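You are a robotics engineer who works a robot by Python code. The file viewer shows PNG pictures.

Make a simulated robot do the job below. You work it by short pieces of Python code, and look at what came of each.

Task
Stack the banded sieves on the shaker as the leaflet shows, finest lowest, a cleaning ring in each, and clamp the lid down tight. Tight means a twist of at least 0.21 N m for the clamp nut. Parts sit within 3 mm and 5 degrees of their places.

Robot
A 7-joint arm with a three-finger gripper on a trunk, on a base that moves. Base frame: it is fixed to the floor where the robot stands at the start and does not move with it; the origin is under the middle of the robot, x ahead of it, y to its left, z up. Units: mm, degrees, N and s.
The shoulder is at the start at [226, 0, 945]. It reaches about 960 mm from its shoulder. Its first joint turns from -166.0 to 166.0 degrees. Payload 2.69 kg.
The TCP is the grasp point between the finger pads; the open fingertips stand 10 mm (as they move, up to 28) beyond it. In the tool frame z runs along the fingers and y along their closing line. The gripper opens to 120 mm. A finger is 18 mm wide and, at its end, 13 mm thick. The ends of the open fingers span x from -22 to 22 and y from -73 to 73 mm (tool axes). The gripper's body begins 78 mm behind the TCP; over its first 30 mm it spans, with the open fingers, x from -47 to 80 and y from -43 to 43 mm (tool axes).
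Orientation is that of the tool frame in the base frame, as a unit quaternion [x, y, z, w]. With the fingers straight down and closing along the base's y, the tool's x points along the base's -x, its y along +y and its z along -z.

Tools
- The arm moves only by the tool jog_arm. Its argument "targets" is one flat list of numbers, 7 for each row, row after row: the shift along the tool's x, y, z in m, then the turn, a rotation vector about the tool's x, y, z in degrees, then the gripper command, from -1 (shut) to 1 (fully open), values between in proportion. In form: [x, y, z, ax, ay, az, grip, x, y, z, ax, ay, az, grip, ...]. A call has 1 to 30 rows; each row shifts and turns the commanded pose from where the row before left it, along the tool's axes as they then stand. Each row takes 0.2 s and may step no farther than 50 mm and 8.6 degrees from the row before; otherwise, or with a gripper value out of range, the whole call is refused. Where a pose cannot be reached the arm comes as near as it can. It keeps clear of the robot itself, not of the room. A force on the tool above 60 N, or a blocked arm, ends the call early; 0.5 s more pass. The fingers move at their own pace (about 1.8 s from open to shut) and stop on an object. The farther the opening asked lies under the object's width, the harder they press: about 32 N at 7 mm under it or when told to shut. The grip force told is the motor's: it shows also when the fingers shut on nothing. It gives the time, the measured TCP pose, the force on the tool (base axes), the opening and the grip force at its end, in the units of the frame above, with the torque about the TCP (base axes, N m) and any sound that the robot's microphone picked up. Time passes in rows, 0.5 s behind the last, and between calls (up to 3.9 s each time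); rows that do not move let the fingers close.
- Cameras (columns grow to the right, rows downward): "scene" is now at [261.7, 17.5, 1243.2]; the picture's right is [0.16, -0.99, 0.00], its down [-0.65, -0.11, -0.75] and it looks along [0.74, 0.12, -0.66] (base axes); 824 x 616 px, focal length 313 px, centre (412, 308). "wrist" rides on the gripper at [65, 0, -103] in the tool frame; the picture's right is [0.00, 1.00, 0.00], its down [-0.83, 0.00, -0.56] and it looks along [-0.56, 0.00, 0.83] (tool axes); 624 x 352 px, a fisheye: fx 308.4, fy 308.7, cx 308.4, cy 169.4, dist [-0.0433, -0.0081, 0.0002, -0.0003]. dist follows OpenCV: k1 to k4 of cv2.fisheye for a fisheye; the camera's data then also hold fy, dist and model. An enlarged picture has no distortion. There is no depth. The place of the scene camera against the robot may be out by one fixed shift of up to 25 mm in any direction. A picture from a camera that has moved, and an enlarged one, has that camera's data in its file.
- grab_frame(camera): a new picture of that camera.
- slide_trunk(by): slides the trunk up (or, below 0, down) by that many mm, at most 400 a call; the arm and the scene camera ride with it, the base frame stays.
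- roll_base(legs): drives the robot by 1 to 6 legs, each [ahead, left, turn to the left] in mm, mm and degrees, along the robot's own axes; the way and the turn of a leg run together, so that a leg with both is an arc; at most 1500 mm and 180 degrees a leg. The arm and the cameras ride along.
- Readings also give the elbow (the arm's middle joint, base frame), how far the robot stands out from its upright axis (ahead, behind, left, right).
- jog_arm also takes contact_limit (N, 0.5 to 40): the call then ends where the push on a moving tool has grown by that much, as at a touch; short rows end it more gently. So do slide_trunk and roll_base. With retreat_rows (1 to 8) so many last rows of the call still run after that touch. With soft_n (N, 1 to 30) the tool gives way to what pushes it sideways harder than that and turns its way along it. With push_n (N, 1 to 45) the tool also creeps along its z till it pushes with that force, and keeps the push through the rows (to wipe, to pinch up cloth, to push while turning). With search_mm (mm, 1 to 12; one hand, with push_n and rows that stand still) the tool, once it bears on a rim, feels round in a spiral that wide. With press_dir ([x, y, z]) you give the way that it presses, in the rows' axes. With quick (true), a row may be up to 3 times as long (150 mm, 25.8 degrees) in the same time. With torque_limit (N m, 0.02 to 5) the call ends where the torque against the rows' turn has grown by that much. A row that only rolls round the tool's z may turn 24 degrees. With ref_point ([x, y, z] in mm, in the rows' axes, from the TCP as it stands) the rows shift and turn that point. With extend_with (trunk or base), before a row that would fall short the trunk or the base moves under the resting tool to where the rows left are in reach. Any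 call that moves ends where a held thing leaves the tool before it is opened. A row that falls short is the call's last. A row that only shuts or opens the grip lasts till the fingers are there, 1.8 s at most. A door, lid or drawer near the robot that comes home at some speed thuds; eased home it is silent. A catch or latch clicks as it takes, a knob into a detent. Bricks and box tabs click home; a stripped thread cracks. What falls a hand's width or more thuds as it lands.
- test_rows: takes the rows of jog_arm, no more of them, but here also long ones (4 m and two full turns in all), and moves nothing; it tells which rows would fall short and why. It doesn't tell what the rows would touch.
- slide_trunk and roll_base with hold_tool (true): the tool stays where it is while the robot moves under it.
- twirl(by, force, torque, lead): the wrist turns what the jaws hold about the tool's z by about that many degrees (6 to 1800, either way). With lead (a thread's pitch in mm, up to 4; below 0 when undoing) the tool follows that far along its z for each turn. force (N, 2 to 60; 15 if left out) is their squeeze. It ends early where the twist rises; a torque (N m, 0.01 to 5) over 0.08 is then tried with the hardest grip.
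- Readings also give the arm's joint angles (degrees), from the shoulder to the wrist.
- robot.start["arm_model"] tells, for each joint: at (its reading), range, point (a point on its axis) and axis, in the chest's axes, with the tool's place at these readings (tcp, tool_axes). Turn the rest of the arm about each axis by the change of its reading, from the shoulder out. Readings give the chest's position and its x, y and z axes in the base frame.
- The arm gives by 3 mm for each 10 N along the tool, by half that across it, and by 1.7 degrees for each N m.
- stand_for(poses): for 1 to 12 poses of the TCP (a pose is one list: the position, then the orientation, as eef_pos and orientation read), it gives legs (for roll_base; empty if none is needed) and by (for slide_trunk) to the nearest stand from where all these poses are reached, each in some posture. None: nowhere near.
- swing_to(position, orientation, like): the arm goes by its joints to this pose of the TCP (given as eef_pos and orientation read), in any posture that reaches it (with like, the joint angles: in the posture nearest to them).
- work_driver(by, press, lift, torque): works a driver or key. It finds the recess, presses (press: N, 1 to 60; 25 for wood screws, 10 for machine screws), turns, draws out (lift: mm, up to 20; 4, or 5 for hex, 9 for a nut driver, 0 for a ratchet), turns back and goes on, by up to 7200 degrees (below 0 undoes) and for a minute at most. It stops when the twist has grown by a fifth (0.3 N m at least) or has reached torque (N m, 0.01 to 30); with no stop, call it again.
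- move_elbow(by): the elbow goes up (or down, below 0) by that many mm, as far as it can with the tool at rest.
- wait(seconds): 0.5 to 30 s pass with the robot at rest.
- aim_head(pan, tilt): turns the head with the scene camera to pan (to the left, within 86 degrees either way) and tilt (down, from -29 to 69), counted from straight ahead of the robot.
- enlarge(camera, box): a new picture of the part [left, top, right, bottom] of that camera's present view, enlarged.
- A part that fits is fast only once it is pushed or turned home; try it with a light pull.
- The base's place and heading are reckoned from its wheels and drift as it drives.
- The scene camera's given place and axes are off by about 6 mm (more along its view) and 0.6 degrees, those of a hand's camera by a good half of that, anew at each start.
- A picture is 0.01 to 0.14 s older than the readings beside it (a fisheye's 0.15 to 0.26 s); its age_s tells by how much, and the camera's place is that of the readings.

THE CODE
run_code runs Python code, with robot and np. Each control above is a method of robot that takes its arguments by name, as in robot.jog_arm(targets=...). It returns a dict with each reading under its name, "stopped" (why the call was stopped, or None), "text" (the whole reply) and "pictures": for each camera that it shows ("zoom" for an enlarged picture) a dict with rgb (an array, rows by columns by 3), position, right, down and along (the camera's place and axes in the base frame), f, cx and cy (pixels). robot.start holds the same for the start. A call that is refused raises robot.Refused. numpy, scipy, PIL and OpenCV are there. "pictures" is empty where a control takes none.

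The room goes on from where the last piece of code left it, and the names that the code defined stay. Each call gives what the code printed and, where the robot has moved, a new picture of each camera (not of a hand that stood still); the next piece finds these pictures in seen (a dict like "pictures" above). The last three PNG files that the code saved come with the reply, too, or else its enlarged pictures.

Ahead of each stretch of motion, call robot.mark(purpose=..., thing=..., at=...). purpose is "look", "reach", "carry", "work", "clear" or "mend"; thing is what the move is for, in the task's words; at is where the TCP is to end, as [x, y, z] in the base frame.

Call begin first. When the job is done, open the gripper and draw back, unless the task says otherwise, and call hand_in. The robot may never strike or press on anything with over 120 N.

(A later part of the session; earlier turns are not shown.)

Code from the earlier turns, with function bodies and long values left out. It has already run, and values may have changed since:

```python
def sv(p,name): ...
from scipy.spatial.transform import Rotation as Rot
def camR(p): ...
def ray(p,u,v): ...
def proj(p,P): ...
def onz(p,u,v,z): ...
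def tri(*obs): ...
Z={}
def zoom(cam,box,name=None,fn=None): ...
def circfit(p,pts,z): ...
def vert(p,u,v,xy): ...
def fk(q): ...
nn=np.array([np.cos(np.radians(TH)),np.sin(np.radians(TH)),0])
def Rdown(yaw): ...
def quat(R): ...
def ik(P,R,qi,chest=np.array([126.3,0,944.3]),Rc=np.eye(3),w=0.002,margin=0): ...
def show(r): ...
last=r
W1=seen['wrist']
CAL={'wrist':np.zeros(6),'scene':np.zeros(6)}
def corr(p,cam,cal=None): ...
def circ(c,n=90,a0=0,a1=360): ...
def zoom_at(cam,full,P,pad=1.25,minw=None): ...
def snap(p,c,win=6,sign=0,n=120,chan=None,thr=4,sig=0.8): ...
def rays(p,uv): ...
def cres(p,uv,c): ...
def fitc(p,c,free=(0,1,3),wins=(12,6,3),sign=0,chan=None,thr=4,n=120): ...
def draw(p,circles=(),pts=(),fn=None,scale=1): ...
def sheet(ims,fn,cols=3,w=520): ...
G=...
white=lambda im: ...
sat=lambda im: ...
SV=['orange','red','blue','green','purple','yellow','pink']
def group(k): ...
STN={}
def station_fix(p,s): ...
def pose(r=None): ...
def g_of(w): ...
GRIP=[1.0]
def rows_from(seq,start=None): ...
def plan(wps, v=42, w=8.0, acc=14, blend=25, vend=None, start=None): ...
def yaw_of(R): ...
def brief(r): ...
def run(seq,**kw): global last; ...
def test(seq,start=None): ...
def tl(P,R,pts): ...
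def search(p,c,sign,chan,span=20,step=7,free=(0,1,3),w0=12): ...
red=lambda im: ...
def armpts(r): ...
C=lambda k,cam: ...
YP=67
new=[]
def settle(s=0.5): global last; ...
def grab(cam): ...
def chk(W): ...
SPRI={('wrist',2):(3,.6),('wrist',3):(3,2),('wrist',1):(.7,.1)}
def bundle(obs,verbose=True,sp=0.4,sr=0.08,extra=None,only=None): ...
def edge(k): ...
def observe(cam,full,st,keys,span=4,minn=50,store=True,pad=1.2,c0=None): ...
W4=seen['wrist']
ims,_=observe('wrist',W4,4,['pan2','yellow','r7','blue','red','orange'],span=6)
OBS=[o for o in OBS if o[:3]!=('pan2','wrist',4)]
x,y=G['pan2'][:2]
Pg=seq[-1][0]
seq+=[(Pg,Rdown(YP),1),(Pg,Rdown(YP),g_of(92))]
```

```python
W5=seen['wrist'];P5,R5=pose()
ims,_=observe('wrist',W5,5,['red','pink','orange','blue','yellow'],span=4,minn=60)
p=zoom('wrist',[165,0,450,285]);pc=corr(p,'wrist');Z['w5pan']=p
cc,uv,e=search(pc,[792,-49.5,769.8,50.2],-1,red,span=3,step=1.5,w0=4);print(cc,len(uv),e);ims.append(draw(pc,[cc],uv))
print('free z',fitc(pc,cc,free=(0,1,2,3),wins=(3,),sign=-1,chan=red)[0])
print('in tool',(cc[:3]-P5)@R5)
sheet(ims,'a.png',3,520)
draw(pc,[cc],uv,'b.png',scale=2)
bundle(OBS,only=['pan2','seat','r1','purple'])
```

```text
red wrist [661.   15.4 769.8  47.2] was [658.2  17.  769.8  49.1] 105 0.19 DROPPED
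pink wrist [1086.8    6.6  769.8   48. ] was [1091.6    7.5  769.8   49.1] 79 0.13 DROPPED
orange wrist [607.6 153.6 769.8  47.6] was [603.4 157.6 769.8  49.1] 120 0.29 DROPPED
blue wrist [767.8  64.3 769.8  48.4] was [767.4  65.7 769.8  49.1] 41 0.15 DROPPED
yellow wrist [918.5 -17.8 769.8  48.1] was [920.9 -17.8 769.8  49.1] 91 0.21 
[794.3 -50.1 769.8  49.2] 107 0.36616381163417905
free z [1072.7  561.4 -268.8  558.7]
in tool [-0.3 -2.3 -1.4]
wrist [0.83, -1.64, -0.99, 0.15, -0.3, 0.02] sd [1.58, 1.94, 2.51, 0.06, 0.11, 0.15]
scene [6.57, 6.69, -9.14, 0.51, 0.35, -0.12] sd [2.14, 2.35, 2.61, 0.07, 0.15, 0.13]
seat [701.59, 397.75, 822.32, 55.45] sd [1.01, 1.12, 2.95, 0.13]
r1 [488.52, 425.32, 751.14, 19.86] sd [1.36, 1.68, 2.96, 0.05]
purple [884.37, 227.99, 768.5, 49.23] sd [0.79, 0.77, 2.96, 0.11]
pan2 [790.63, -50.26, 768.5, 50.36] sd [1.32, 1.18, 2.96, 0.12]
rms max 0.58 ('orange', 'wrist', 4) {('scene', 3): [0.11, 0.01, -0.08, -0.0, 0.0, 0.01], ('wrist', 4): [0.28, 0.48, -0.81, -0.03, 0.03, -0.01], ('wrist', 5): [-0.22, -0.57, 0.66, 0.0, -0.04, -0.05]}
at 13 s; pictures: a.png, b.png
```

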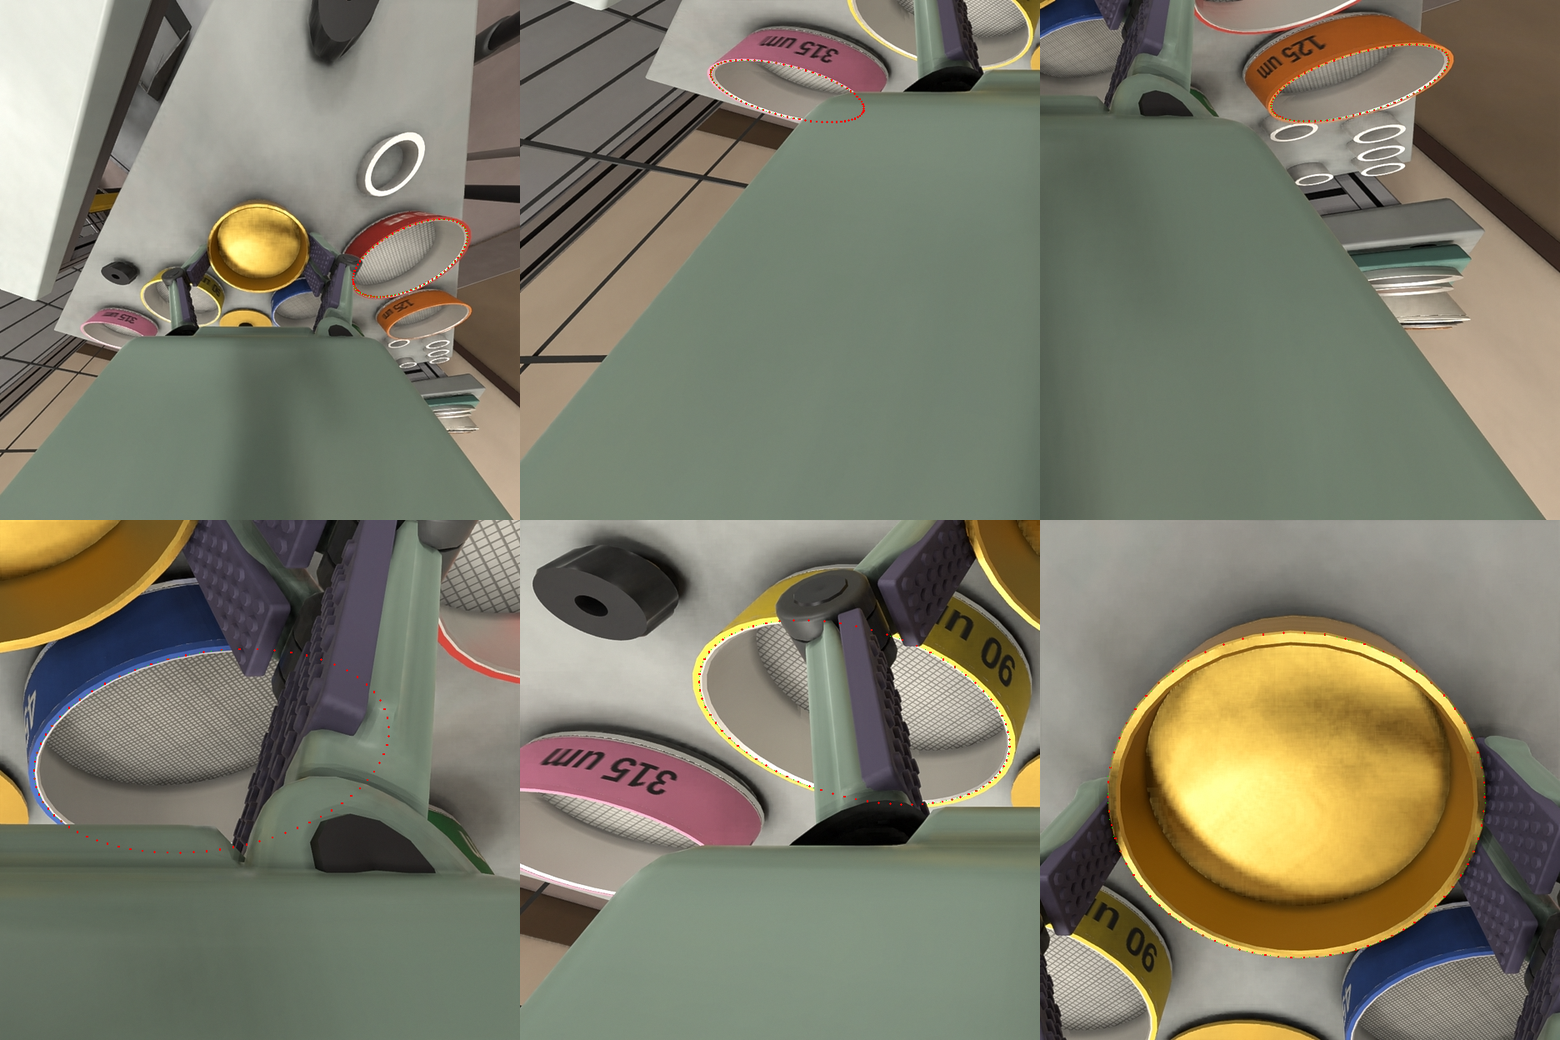

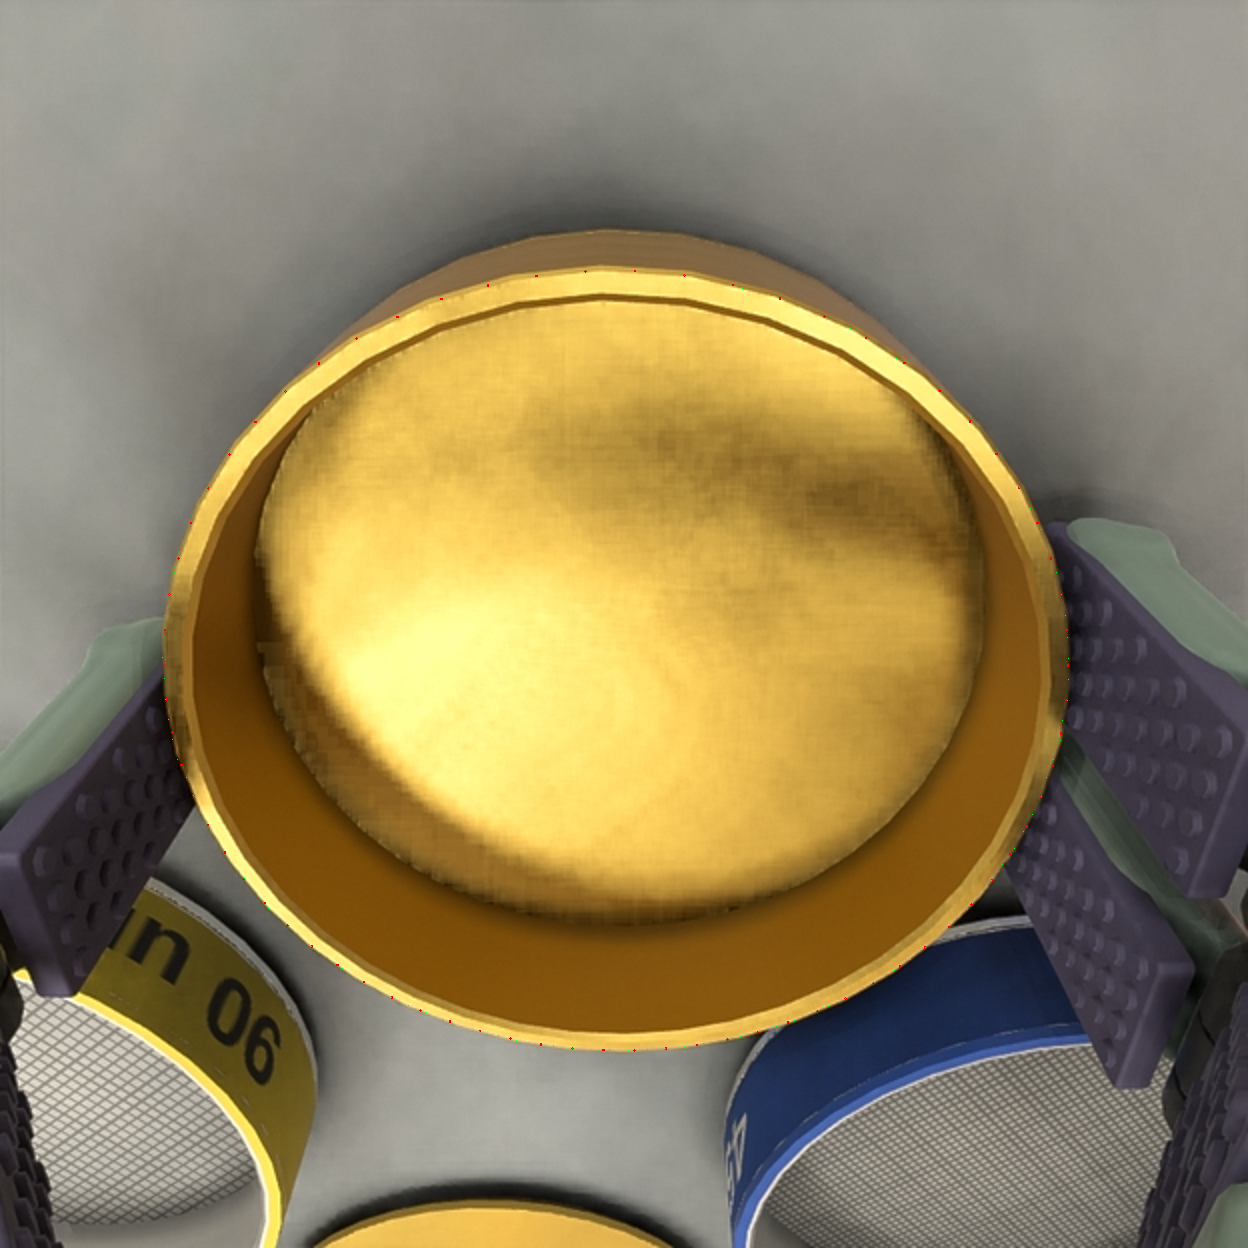

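```python
def observe(cam,full,st,keys,span=4,minn=50,store=True,pad=1.2,rtol=2.2):
    ims=[];out={}
    for k in keys:
        c=G[k];uv=proj(corr(full,cam),[c[:3]])[0];H,Wd=full['rgb'].shape[:2]
        if not(0<uv[0]<Wd and 0<uv[1]<H): print(k,'out of view');continue
        p=zoom_at(cam,full,circ(c),pad=pad);pc=corr(p,cam);sg,ch=edge(k)
        try: cc,uv,e=search(pc,c,sg,ch,span=span,step=span/2,w0=8 if not k.startswith('pan') else 5)
        except TypeError: print(k,'no fit');continue
        ok=len(uv)>=minn and abs(cc[3]-c[3])<rtol*c[3]/50
        print(k,cam,cc,'was',np.array(c),len(uv),round(e,2),'' if ok else 'DROPPED');ims.append(draw(pc,[cc],uv));out[k]=cc
        if ok and store: OBS.append((k,cam,st,p,uv))
    return ims,out
observe('wrist',W5,5,['red','pink','orange'],span=4,minn=60)
pc=corr(Z['w5pan'],'wrist');cc,uv,e=search(pc,[793,-50,768.5,49.8],-1,red,span=2,step=1,w0=4);G['pan3']=list(cc);OBS.append(('pan3','wrist',5,Z['w5pan'],uv))
_group=group
def group(k):
    if k.startswith('pan'): return ('z_pan' if k in('pan','pan2','pan3') else 'z_'+k,'r_pan')
    return _group(k)
bundle(OBS,sp=.8,sr=.1,only=['pan3','seat','r1','purple'])
print('in tool',(np.array(G['pan3'][:3])-STN[('wrist',5)][:3]-P5)@R5)
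A=np.array(G['seat'][:2]);F=A-105*nn[:2]
robot.mark(purpose='carry',thing='pan',at=[*A,848])
seq=plan([([792,-49.5,830],Rdown(YP),None),([650,160,880],None,None),([*F,880],None,None)],blend=45)
test(seq)
r=run(seq);brief(settle())
```

```text
red wrist [658.4  15.5 768.5  47.8] was [656.6  16.8 768.5  49.2] 105 0.19 
pink wrist [1089.8    6.5  768.5   48.8] was [1091.5    7.   768.5   49.2] 79 0.12 
orange wrist [604.5 155.3 768.5  48.1] was [601.7 157.9 768.5  49.2] 120 0.3 
wrist [0.54, -1.56, -0.97, 0.16, -0.21, -0.03] sd [1.63, 1.99, 2.53, 0.06, 0.11, 0.16]
scene [6.78, 6.73, -8.59, 0.51, 0.33, -0.15] sd [2.27, 2.45, 2.71, 0.08, 0.16, 0.14]
seat [701.57, 397.59, 822.15, 55.44] sd [1.11, 1.18, 2.99, 0.14]
r1 [488.56, 425.03, 750.99, 19.85] sd [1.48, 1.73, 3.01, 0.05]
purple [884.37, 228.01, 768.35, 49.2] sd [0.88, 0.86, 3.0, 0.12]
pan3 [793.33, -51.13, 768.36, 50.35] sd [1.4, 1.29, 3.0, 0.13]
rms max 0.74 ('red', 'wrist', 5) {('scene', 3): [0.14, 0.02, -0.11, -0.01, 0.0, 0.01], ('wrist', 4): [0.33, 0.66, -1.08, -0.04, -0.0, -0.05], ('wrist', 5): [-0.11, -1.01, 0.92, 0.02, 0.04, 0.03]}
in tool [ 0.  -1.6  1. ]
16 rows: every row is in reach
t 16.8 P [602.  363.8 879.8] yaw 67.2 zaxis [0.13, 0.22] w 101.6 gf 28.7 F [0.0, 0.3, -0.6] T [0.0, -0.01, 0.01] 
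  q [-115.3, 101.6, 85.3, 114.5, -102.3, -89.3, -66.7] elbow [238.9, 327.8, 1109.9] chest [259.2, -5.3, 1035.3] stopped: None
  >> joints allow a turn about the tool's z of: [240.0, -100.0]
t 17.3 P [602.1 363.7 879.7] yaw 67.2 zaxis [0.13, 0.22] w 101.6 gf 28.5 F [-0.7, 0.8, -0.5] T [-0.03, -0.04, 0.01] 
  q [-115.2, 101.6, 85.3, 114.6, -102.3, -89.3, -66.8] elbow [239.8, 329.7, 1110.2] chest [259.2, -5.2, 1035.3] stopped: None
  >> mean force: [0.18, 0.04, -1.19]
at 17 s; pictures: scene, wrist, 111_zoom.png, 112_zoom.png, 113_zoom.png
```

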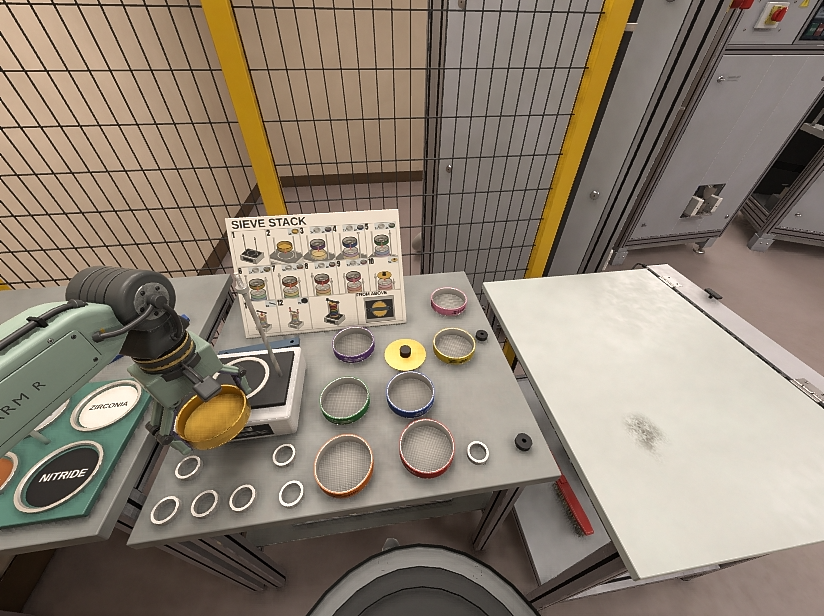

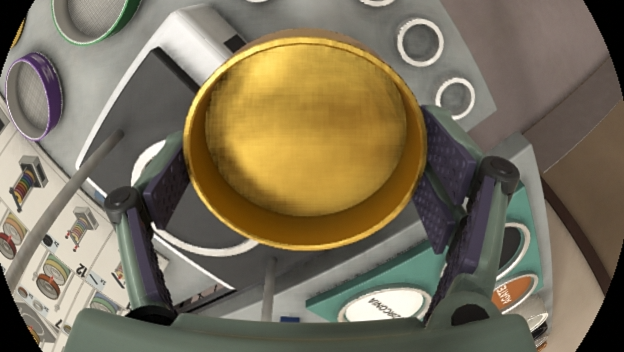

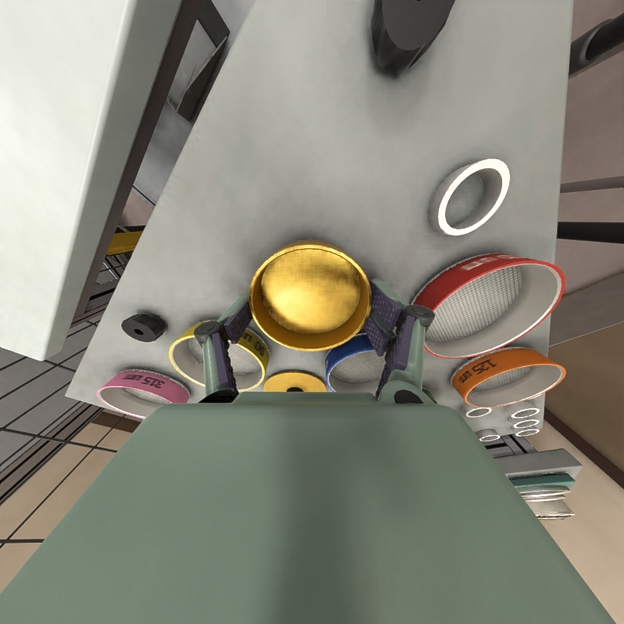

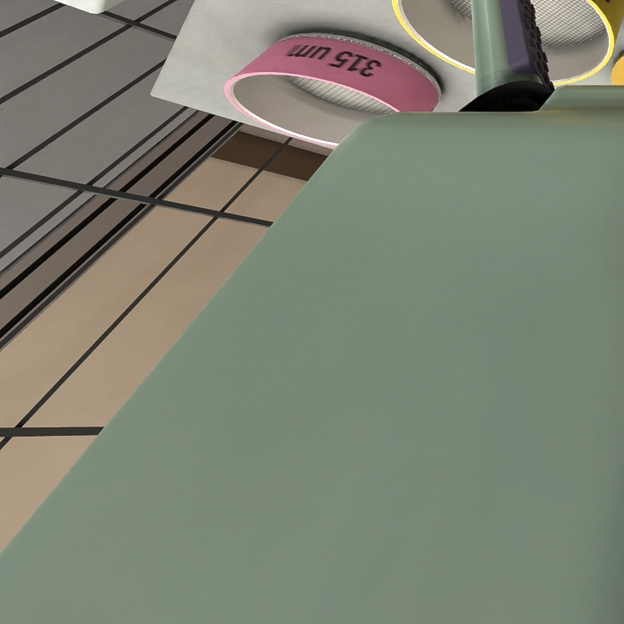

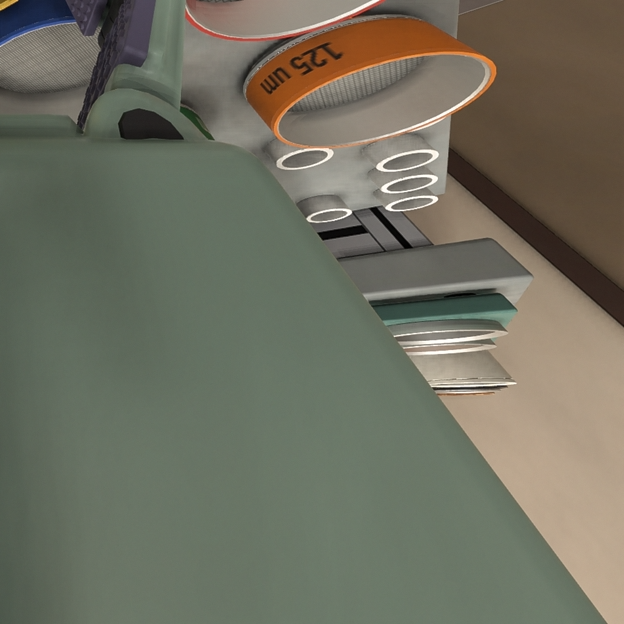

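```python
W6=seen['wrist'];S6=seen['scene'];P6,R6=pose()
ims,_=observe('wrist',W6,6,['seat','r1','r2','purple','green'],span=3,minn=30)
i2,_=observe('scene',S6,6,['r3','r5','green','purple'],span=3,minn=60)
pin=P6+R6@np.array([0,-1.6,1.])
p=zoom_at('scene',S6,circ([*pin,50.35]));pc=corr(p,'scene');cc,uv,e=search(pc,[*pin,50.35],-1,red,span=3,step=1.5,w0=4);print('pan scene',cc,pin,len(uv),e);ims.append(draw(pc,[cc],uv))
sheet(ims,'a.png',3,520)
bundle(OBS,sp=.8,sr=.1,only=['pan3','seat','r1','purple'])
print('in tool',(np.array(G['pan3'][:3])-STN[('wrist',5)][:3]-P5)@R5)
```

```text
seat wrist [703.4 401.8 822.2  56. ] was [701.6 397.6 822.2  55.4] 52 0.19 
r1 wrist [488.4 429.5 751.   20. ] was [488.6 425.  751.   19.8] 95 0.15 
r2 wrist [507.4 371.6 751.   20. ] was [507.4 367.8 751.   19.8] 120 0.21 
purple wrist [885.6 230.6 768.3  49.3] was [884.4 228.  768.3  49.2] 120 0.15 
green out of view
r3 scene [525.2 310.8 751.   19.9] was [525.3 310.8 751.   19.8] 120 0.22 
r5 scene [603.3 275.4 751.   19.8] was [603.4 275.4 751.   19.8] 120 0.21 
green scene [729.6 198.9 768.3  49.2] was [729.6 198.8 768.3  49.2] 120 0.11 
purple scene [884.1 228.  768.3  49.3] was [884.4 228.  768.3  49.2] 120 0.12 
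pan scene [601.6 362.3 878.7  50.5] [603.6 363.1 878.7] 84 0.49511592402311044
wrist [1.94, -2.77, -1.75, 0.2, -0.29, 0.05] sd [0.98, 1.8, 2.47, 0.06, 0.08, 0.1]
scene [5.66, 7.44, -11.16, 0.51, 0.42, -0.06] sd [1.43, 2.37, 2.3, 0.07, 0.11, 0.09]
seat [700.68, 398.69, 822.08, 55.55] sd [0.81, 0.8, 2.96, 0.1]
r1 [487.23, 426.7, 750.58, 19.9] sd [0.97, 1.02, 2.97, 0.03]
purple [883.57, 228.19, 767.98, 49.34] sd [0.8, 0.76, 2.96, 0.08]
pan3 [791.74, -51.44, 768.0, 50.49] sd [1.01, 0.96, 2.97, 0.09]
rms max 0.74 ('red', 'wrist', 5) {('wrist', 5): [-0.07, -0.62, 0.88, 0.06, 0.05, 0.02], ('wrist', 6): [-0.02, -0.78, -1.06, -0.13, -0.02, 0.04], ('scene', 6): [0.02, -0.03, 0.01, 0.0, -0.0, -0.01]}
in tool [ 1.3 -0.3  1.3]
at 17 s; pictures: a.png
```

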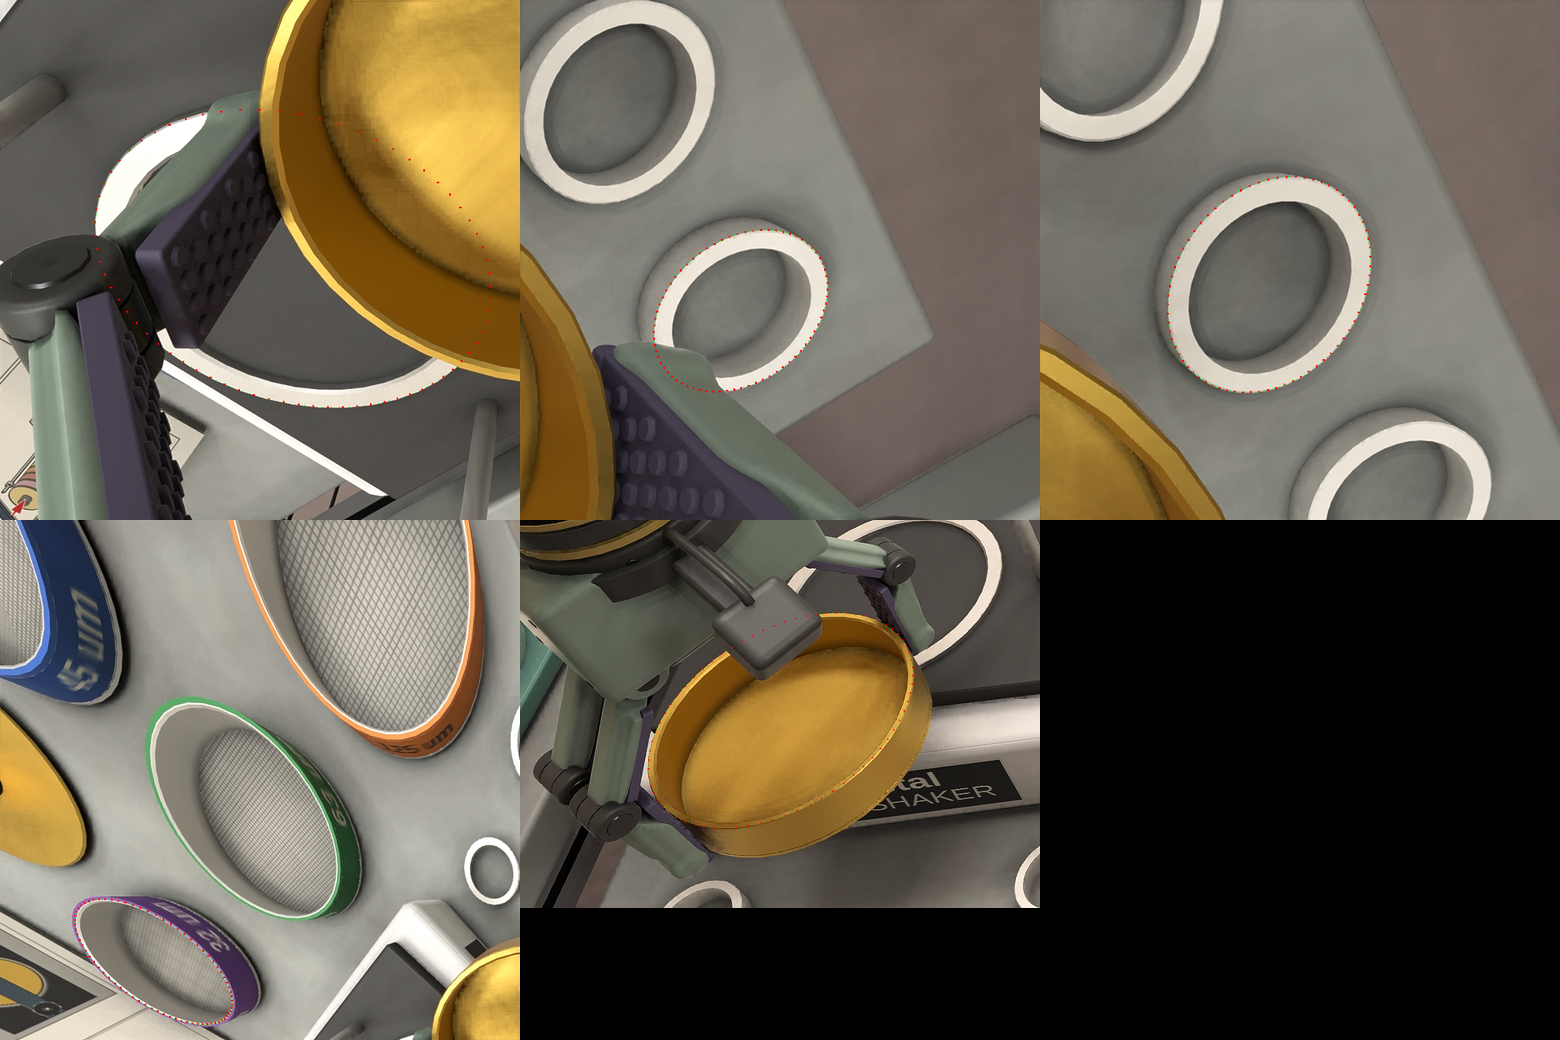

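```python
def local(k,st):
    # where a feature lies in the readings' frame of that hand-camera station
    s=STN[('wrist',st)];o=[o for o in OBS if o[1]=='wrist' and o[2]==st][0][3]['position']
    return o+Rot.from_rotvec(np.radians(s[3:])).inv().apply(np.array(G[k][:3])-s[:3]-o)
tgt=local('seat',6);print(tgt)
inh=np.array([1.3,-0.3,1.3]);T=tgt-Rdown(YP)@inh;print(T)
seq=plan([([T[0]-25*nn[0],T[1]-25*nn[1],868],Rdown(YP),None),([T[0],T[1],859],None,None,15)],v=30,blend=20)
r=run(seq);brief(settle())
S7=grab('scene');W7=grab('wrist');P7,R7=pose()
p=zoom_at('scene',S7,circ([*tgt[:2],835,60]));draw(corr(p,'scene'),[G['seat'],[*(P7+R7@inh),50.5]],fn='a.png');Z['s7']=p
```

```text
[700.7 399.7 823.3]
[700.9 401.1 824.6]
t 19.0 P [702.2 402.3 858.4] yaw 67.2 zaxis [0.13, 0.22] w 101.6 gf 28.3 F [0.3, 0.6, -1.2] T [0.0, 0.02, -0.03] 
  q [-98.3, 99.5, 90.3, 96.1, -99.2, -88.6, -64.6] elbow [345.1, 352.2, 1096.1] chest [258.1, -4.9, 1038.4] stopped: None
  >> joints allow a turn about the tool's z of: [230.0, -110.0]
t 19.5 P [702.2 402.3 858.6] yaw 67.2 zaxis [0.13, 0.22] w 101.6 gf 28.0 F [-0.3, -1.0, -1.0] T [0.0, -0.01, 0.01] 
  q [-98.4, 99.5, 90.3, 96.1, -99.2, -88.6, -64.6] elbow [345.1, 352.2, 1096.1] chest [258.1, -4.9, 1038.4] stopped: None
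  >> mean force: [-0.26, -0.27, -1.61]
at 20 s; pictures: scene, wrist, a.png
```

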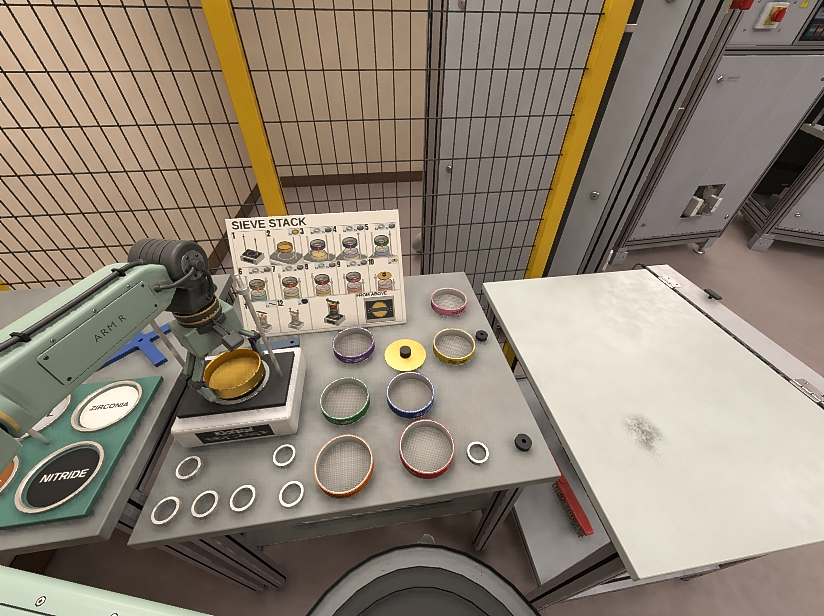

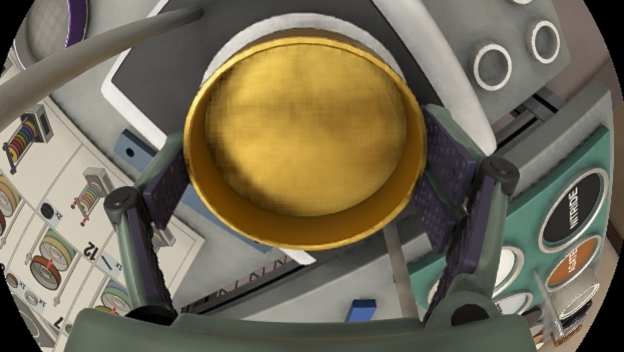

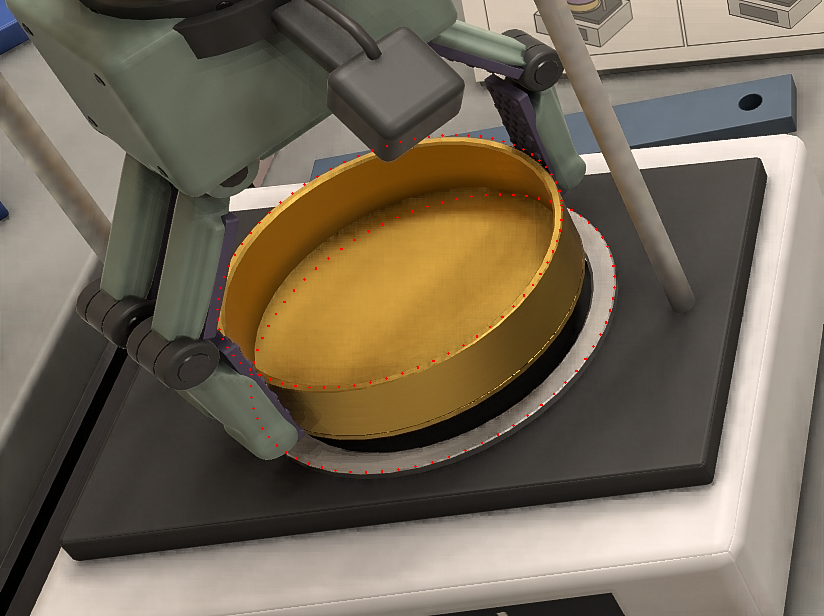

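```python
p=zoom('wrist',[190,0,425,150]);pc=corr(p,'wrist');Z['w7']=p
cc,uv,e=fitc(pc,G['seat'],free=(0,1),wins=(12,6,3),sign=-1,chan=white,n=240);print('seat wrist',cc,len(uv),e)
c3,uv3,e=fitc(pc,cc,free=(0,1,2),wins=(3,3),sign=-1,chan=white,n=240);print('seat wrist z',c3,len(uv3),e)
pin=P7+R7@inh
c2,uv2,e=fitc(pc,[*pin,50.5],free=(0,1),wins=(4,3),sign=-1,chan=red);print('pan wrist',c2,pin,len(uv2),e)
draw(pc,[cc,c2],uv,'a.png',scale=2)
pc=corr(Z['s7'],'scene')
cc,uv,e=fitc(pc,G['seat'],free=(0,1),wins=(5,3),sign=-1,chan=white,n=240);print('seat scene',cc,len(uv),e)
c2,uv2,e=search(pc,[*pin,50.5],-1,red,span=2,step=1,w0=3,free=(0,1));print('pan scene',c2,len(uv2),e)
```

```text
seat wrist [701.9 399.3 822.1  55.6] 64 0.447912730994528
seat wrist z [701.9 399.4 822.5  55.6] 64 0.3544995076709849
pan wrist [702.3 400.7 857.3  50.5] [702.  401.  857.3] 36 0.5492434863163465
seat scene [700.3 398.4 822.1  55.6] 126 0.33607026081520036
pan scene [700.9 400.5 857.3  50.5] 66 0.5951406312917675
at 20 s; pictures: a.png
```

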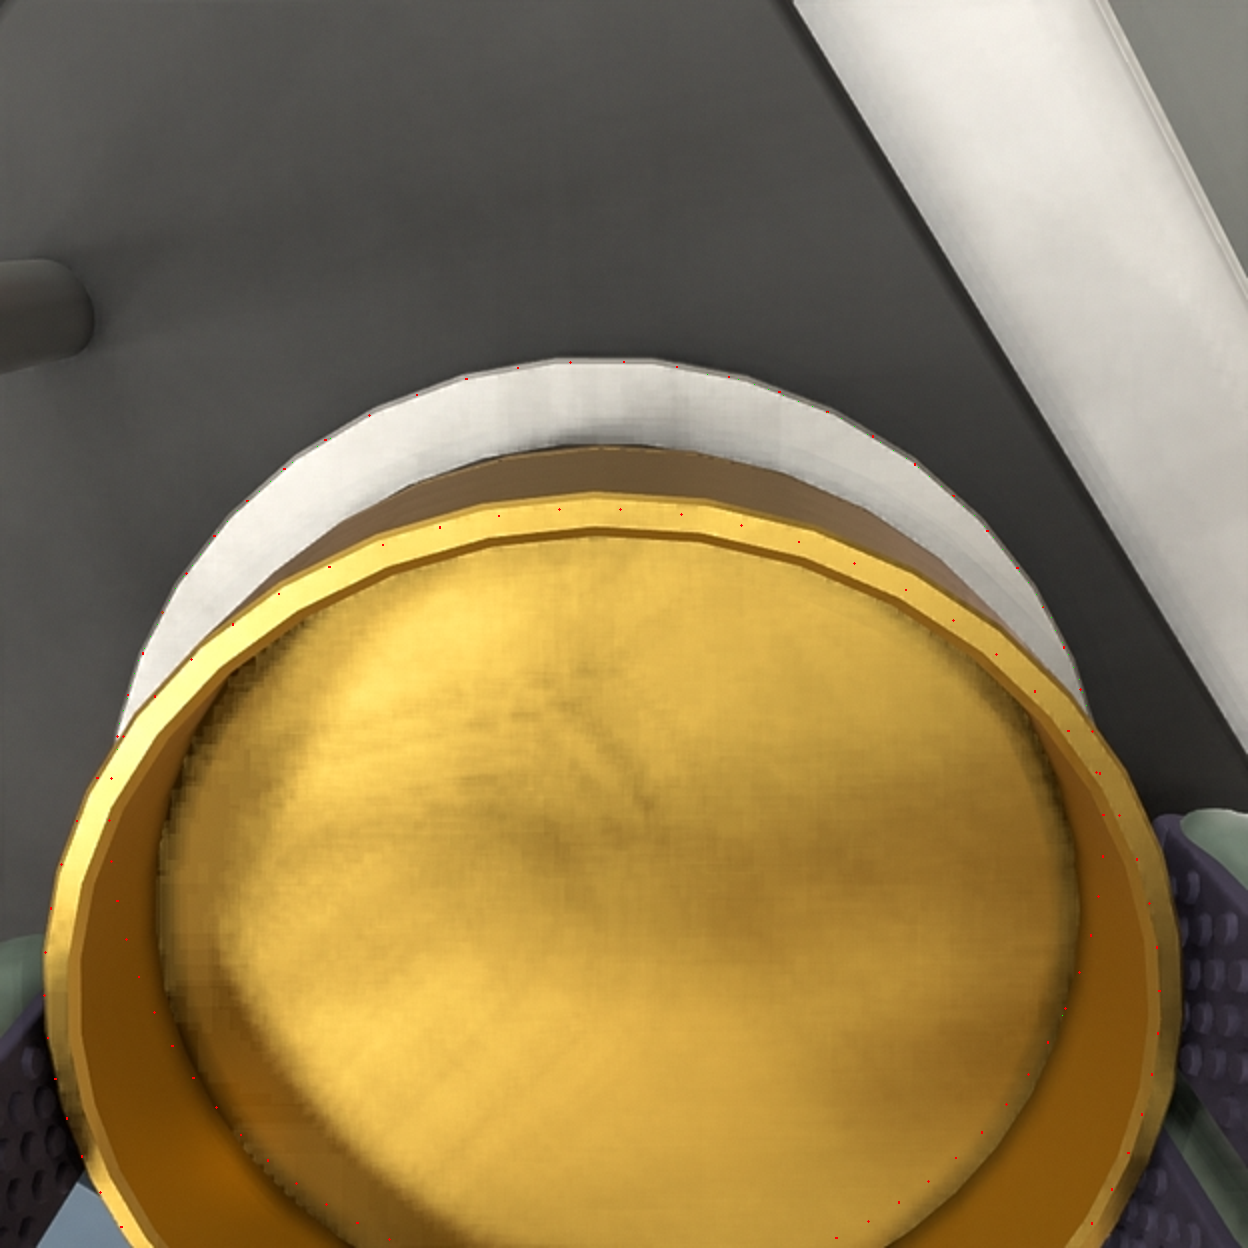

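```python
p=zoom('wrist',[165,0,450,285]);pc=corr(p,'wrist')
best=None
for dz in(-1,0,1,2,3):
    c2,uv2,e=search(pc,[*pin[:2],pin[2]+dz,50.5],-1,red,span=1.5,step=1.5,w0=4,free=(0,1,2))
    if best is None or len(uv2)>best[0]:best=(len(uv2),c2,e,uv2)
print(best[:3]);c2=best[1]
cc,uv,e=fitc(pc,G['seat'],free=(0,1),wins=(12,6,3),sign=-1,chan=white,n=240);cc,uv,e=fitc(pc,cc,free=(0,1,2),wins=(3,3),sign=-1,chan=white,n=240);print(cc,len(uv),e)
print('seat - pan',cc[:3]-c2[:3])
draw(pc,[cc,c2],uv,'a.png',scale=2)
for W,P,R in((W5,P5,R5),(W6,P6,R6),(W7,P7,R7),(W1,np.array([552.1,378.9,1089.8]),Rdown(0))):
    print((W['position']-P)@R, np.round(np.degrees(Rot.from_matrix(R.T@camR(W)).as_rotvec()),2).tolist())
```

```text
(102, array([701. , 400.2, 859.5,  50.5]), 0.34609402319689314)
[701.8 399.1 821.7  55.6] 85 0.5486544750632838
seat - pan [  0.8  -1.1 -37.8]
[  65.    -0.6 -101.5] [-26.66, -26.51, 86.82]
[  63.8    2.  -103.9] [-26.55, -26.36, 87.11]
[  65.8    0.3 -103.9] [-26.53, -26.39, 87.01]
[  67.1    0.1 -101.4] [-26.49, -26.33, 86.92]
at 20 s; pictures: a.png
```

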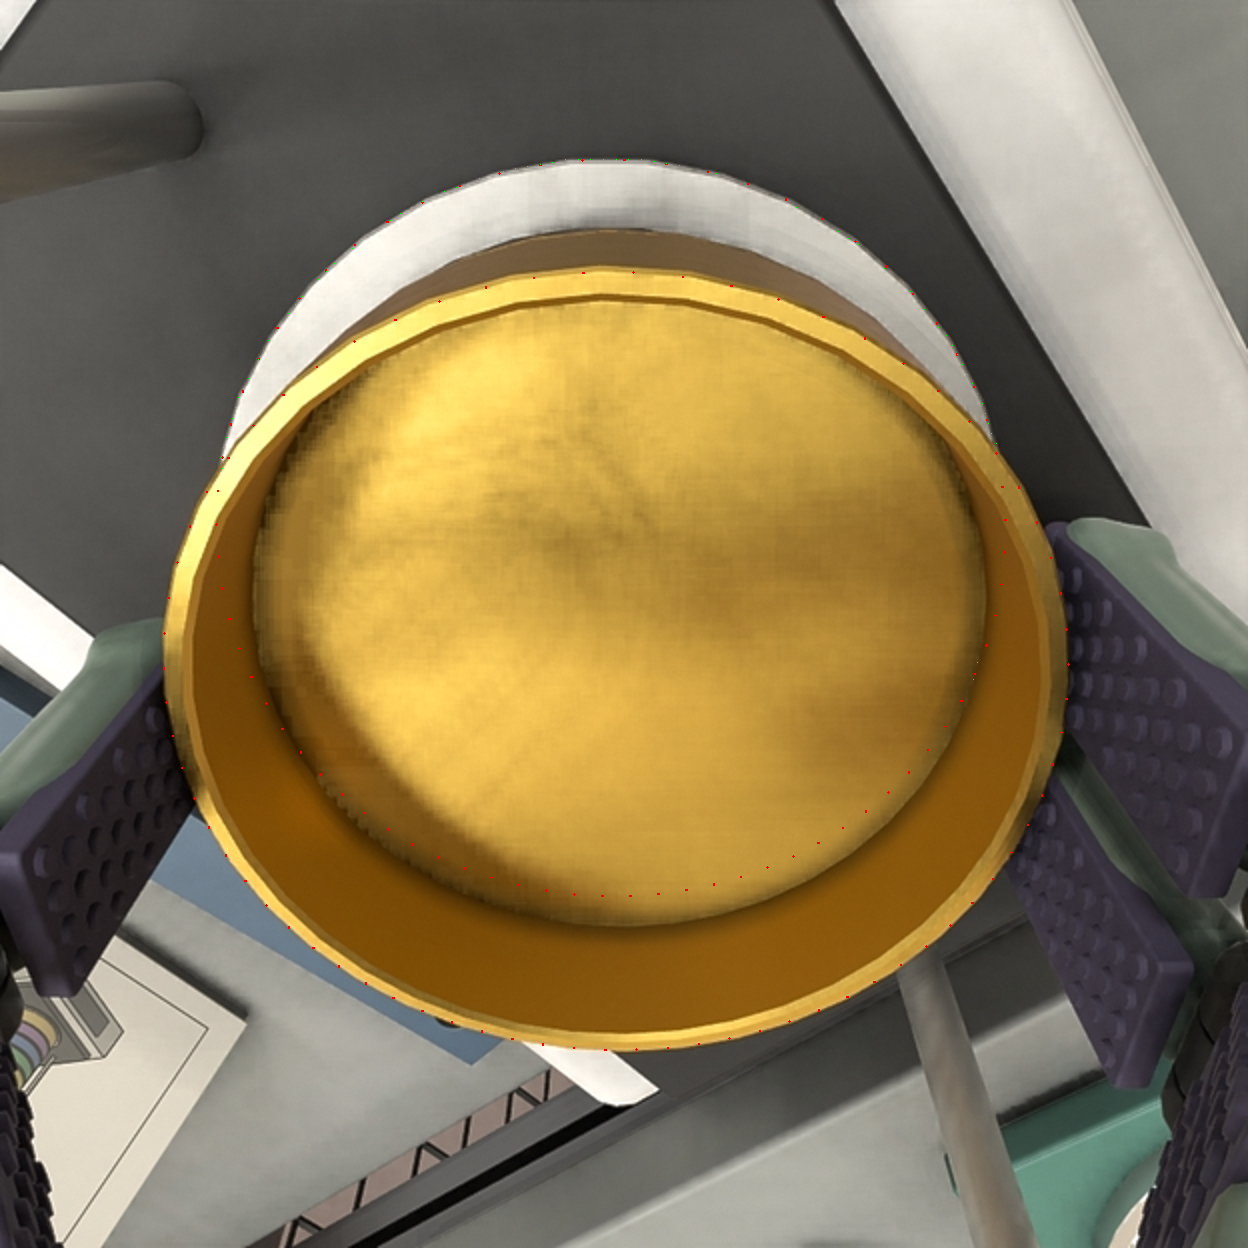

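```python
def rel(steps,g=None,**kw):
    P,R=pose();seq=[]
    for s in steps:
        P=P+np.array(s[:3],float);gg=s[3] if len(s)>3 else (GRIP[0] if g is None else g);seq.append((P,R,gg));g=gg
    return run(seq,**kw)
r=rel([(0.7,-1.0,-3),(0,0,-3),(0,0,-2.5),(0,0,-2),(0,0,-2),(0,0,-1.5),(0,0,-1.5)],contact_limit=4)
brief(settle())
S8=grab('scene');p=zoom_at('scene',S8,circ([*tgt[:2],835,60]));draw(p,fn='a.png')
def pair(held,heldr,hs,hch,below,bs,bch,fn='b.png',zfree=True):
    p=zoom('wrist',[165,0,450,285]);pc=corr(p,'wrist');best=None
    for dz in(-2,0,2):
        try: c2,uv2,e=search(pc,[held[0],held[1],held[2]+dz,heldr],hs,hch,span=2,step=2,w0=6,free=(0,1,2))
        except TypeError: continue
        if best is None or len(uv2)-10*e>best[0]:best=(len(uv2)-10*e,c2,e,uv2)
    c2=best[1];print('held',c2,len(best[3]),round(best[2],2))
    cc,uv,e=fitc(pc,below,free=(0,1),wins=(12,6,3),sign=bs,chan=bch,n=240)
    if zfree: cc,uv,e=fitc(pc,cc,free=(0,1,2),wins=(3,3),sign=bs,chan=bch,n=240)
    print('below',cc,len(uv),round(e,2),' below - held',cc[:3]-c2[:3])
    draw(pc,[cc,c2],np.r_[uv,best[3]],fn,scale=1)
    return cc,c2
P,R=pose();pair(P+R@inh,50.5,-1,red,G['seat'],-1,white)
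```

```text
t 21.3 P [700.5 401.3 848.8] yaw 66.9 zaxis [0.19, 0.13] w 101.6 gf 28.4 F [1.7, -1.1, -1.6] T [0.02, -0.06, 0.04] 
  q [-98.5, 98.5, 90.9, 96.5, -98.1, -87.9, -64.9] elbow [344.7, 352.4, 1089.5] chest [258.3, -5.0, 1038.4] stopped: stopped in row 6: the force on the tool changed by as much as was asked; the commanded pose now lies on the row's line, as far along as the tool got
  >> joints allow a turn about the tool's z of: [230.0, -110.0]
  >> stopped in row 6: the force on the tool changed by as much as was asked; the commanded pose now lies on the row's line, as far along as the tool got
t 21.8 P [700.8 400.8 849.4] yaw 66.9 zaxis [0.32, -0.06] w 101.6 gf 28.4 F [3.2, -2.1, -2.0] T [-0.05, -0.12, -0.03] 
  q [-98.6, 98.5, 90.7, 96.5, -98.3, -87.9, -64.7] elbow [344.7, 352.4, 1089.5] chest [258.3, -5.0, 1038.4] stopped: None
  >> mean force: [2.96, -0.96, -2.67]
held [702.4 399.6 848.7  50.5] 93 0.38
below [703.1 399.1 821.7  55.6] 79 0.57  below - held [  0.7  -0.5 -27. ]
at 22 s; pictures: scene, wrist, a.png, b.png
```

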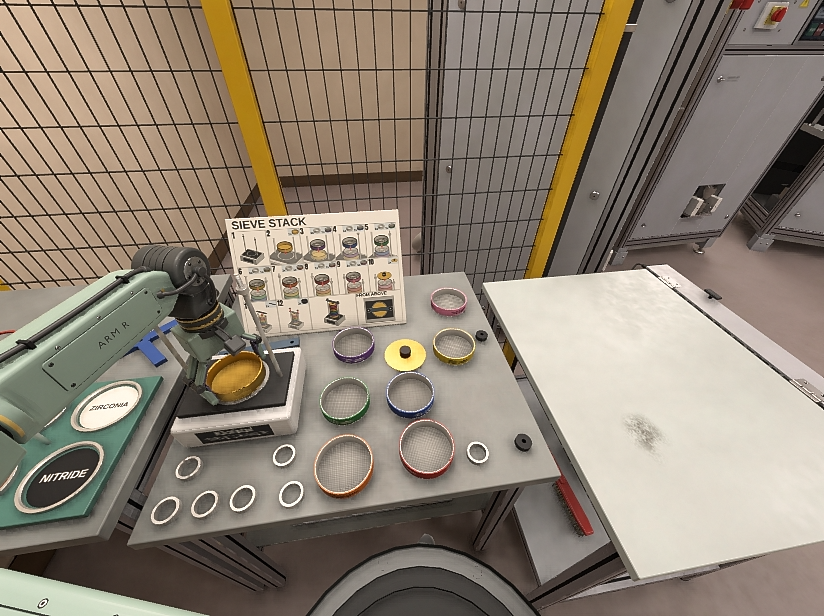

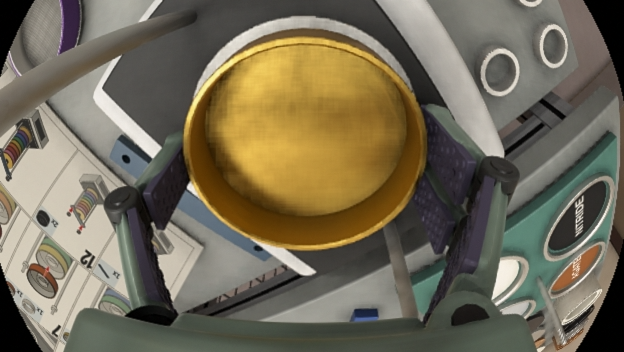

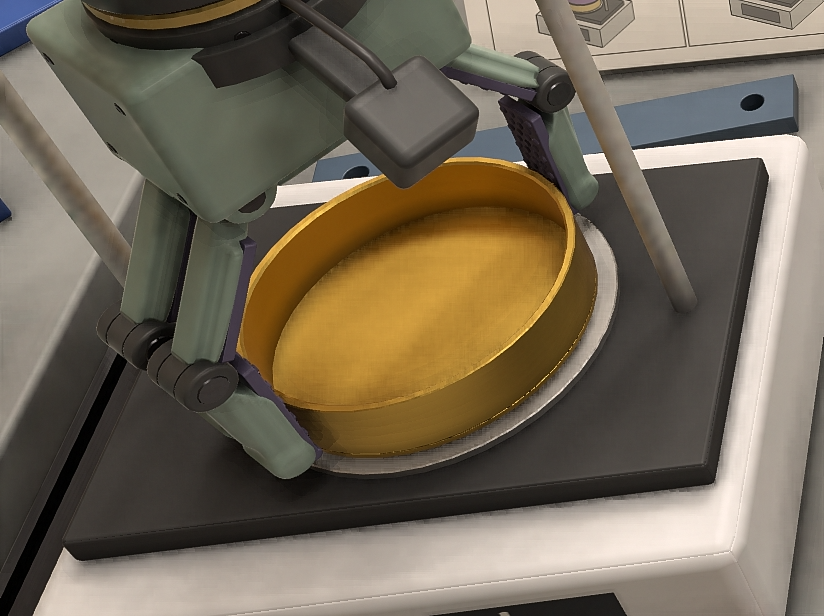

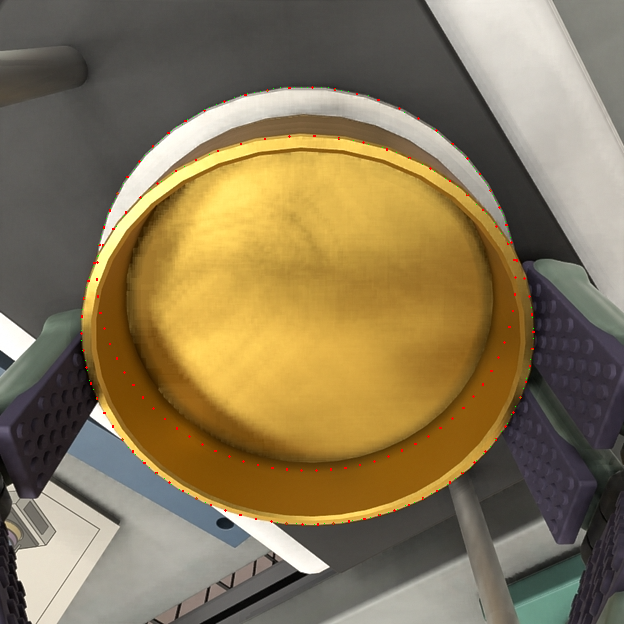

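```python
robot.mark(purpose='work',thing='pan',at=[701.3,400.4,848])
r=rel([(0.6,-0.3,-1),(0,0,-1),(0,0,-0.7)],contact_limit=10)
brief(settle())
P,R=pose();pair(P+R@inh,50.5,-1,red,G['seat'],-1,white)
```

```text
t 22.8 P [701.2 401.1 848.4] yaw 67.0 zaxis [0.19, 0.13] w 101.6 gf 28.5 F [0.5, -1.3, -0.6] T [-0.03, -0.04, -0.03] 
  q [-98.3, 98.4, 90.9, 96.3, -98.1, -88.0, -64.9] elbow [343.0, 349.5, 1090.4] chest [258.1, -5.0, 1038.5] stopped: None
  >> joints allow a turn about the tool's z of: [230.0, -110.0]
t 23.3 P [701.2 401.1 848.4] yaw 67.0 zaxis [0.1, 0.06] w 101.6 gf 28.7 F [0.8, -2.0, -0.8] T [-0.06, -0.06, -0.04] 
  q [-98.3, 98.4, 90.9, 96.3, -98.1, -88.0, -64.9] elbow [343.0, 349.5, 1090.4] chest [258.1, -5.0, 1038.5] stopped: None
  >> mean force: [0.37, -1.08, 0.09]
held [701.3 400.3 846.7  50.5] 97 0.31
below [701.8 399.8 821.1  55.6] 71 0.35  below - held [  0.5  -0.5 -25.6]
at 23 s; pictures: scene, wrist, b.png
```

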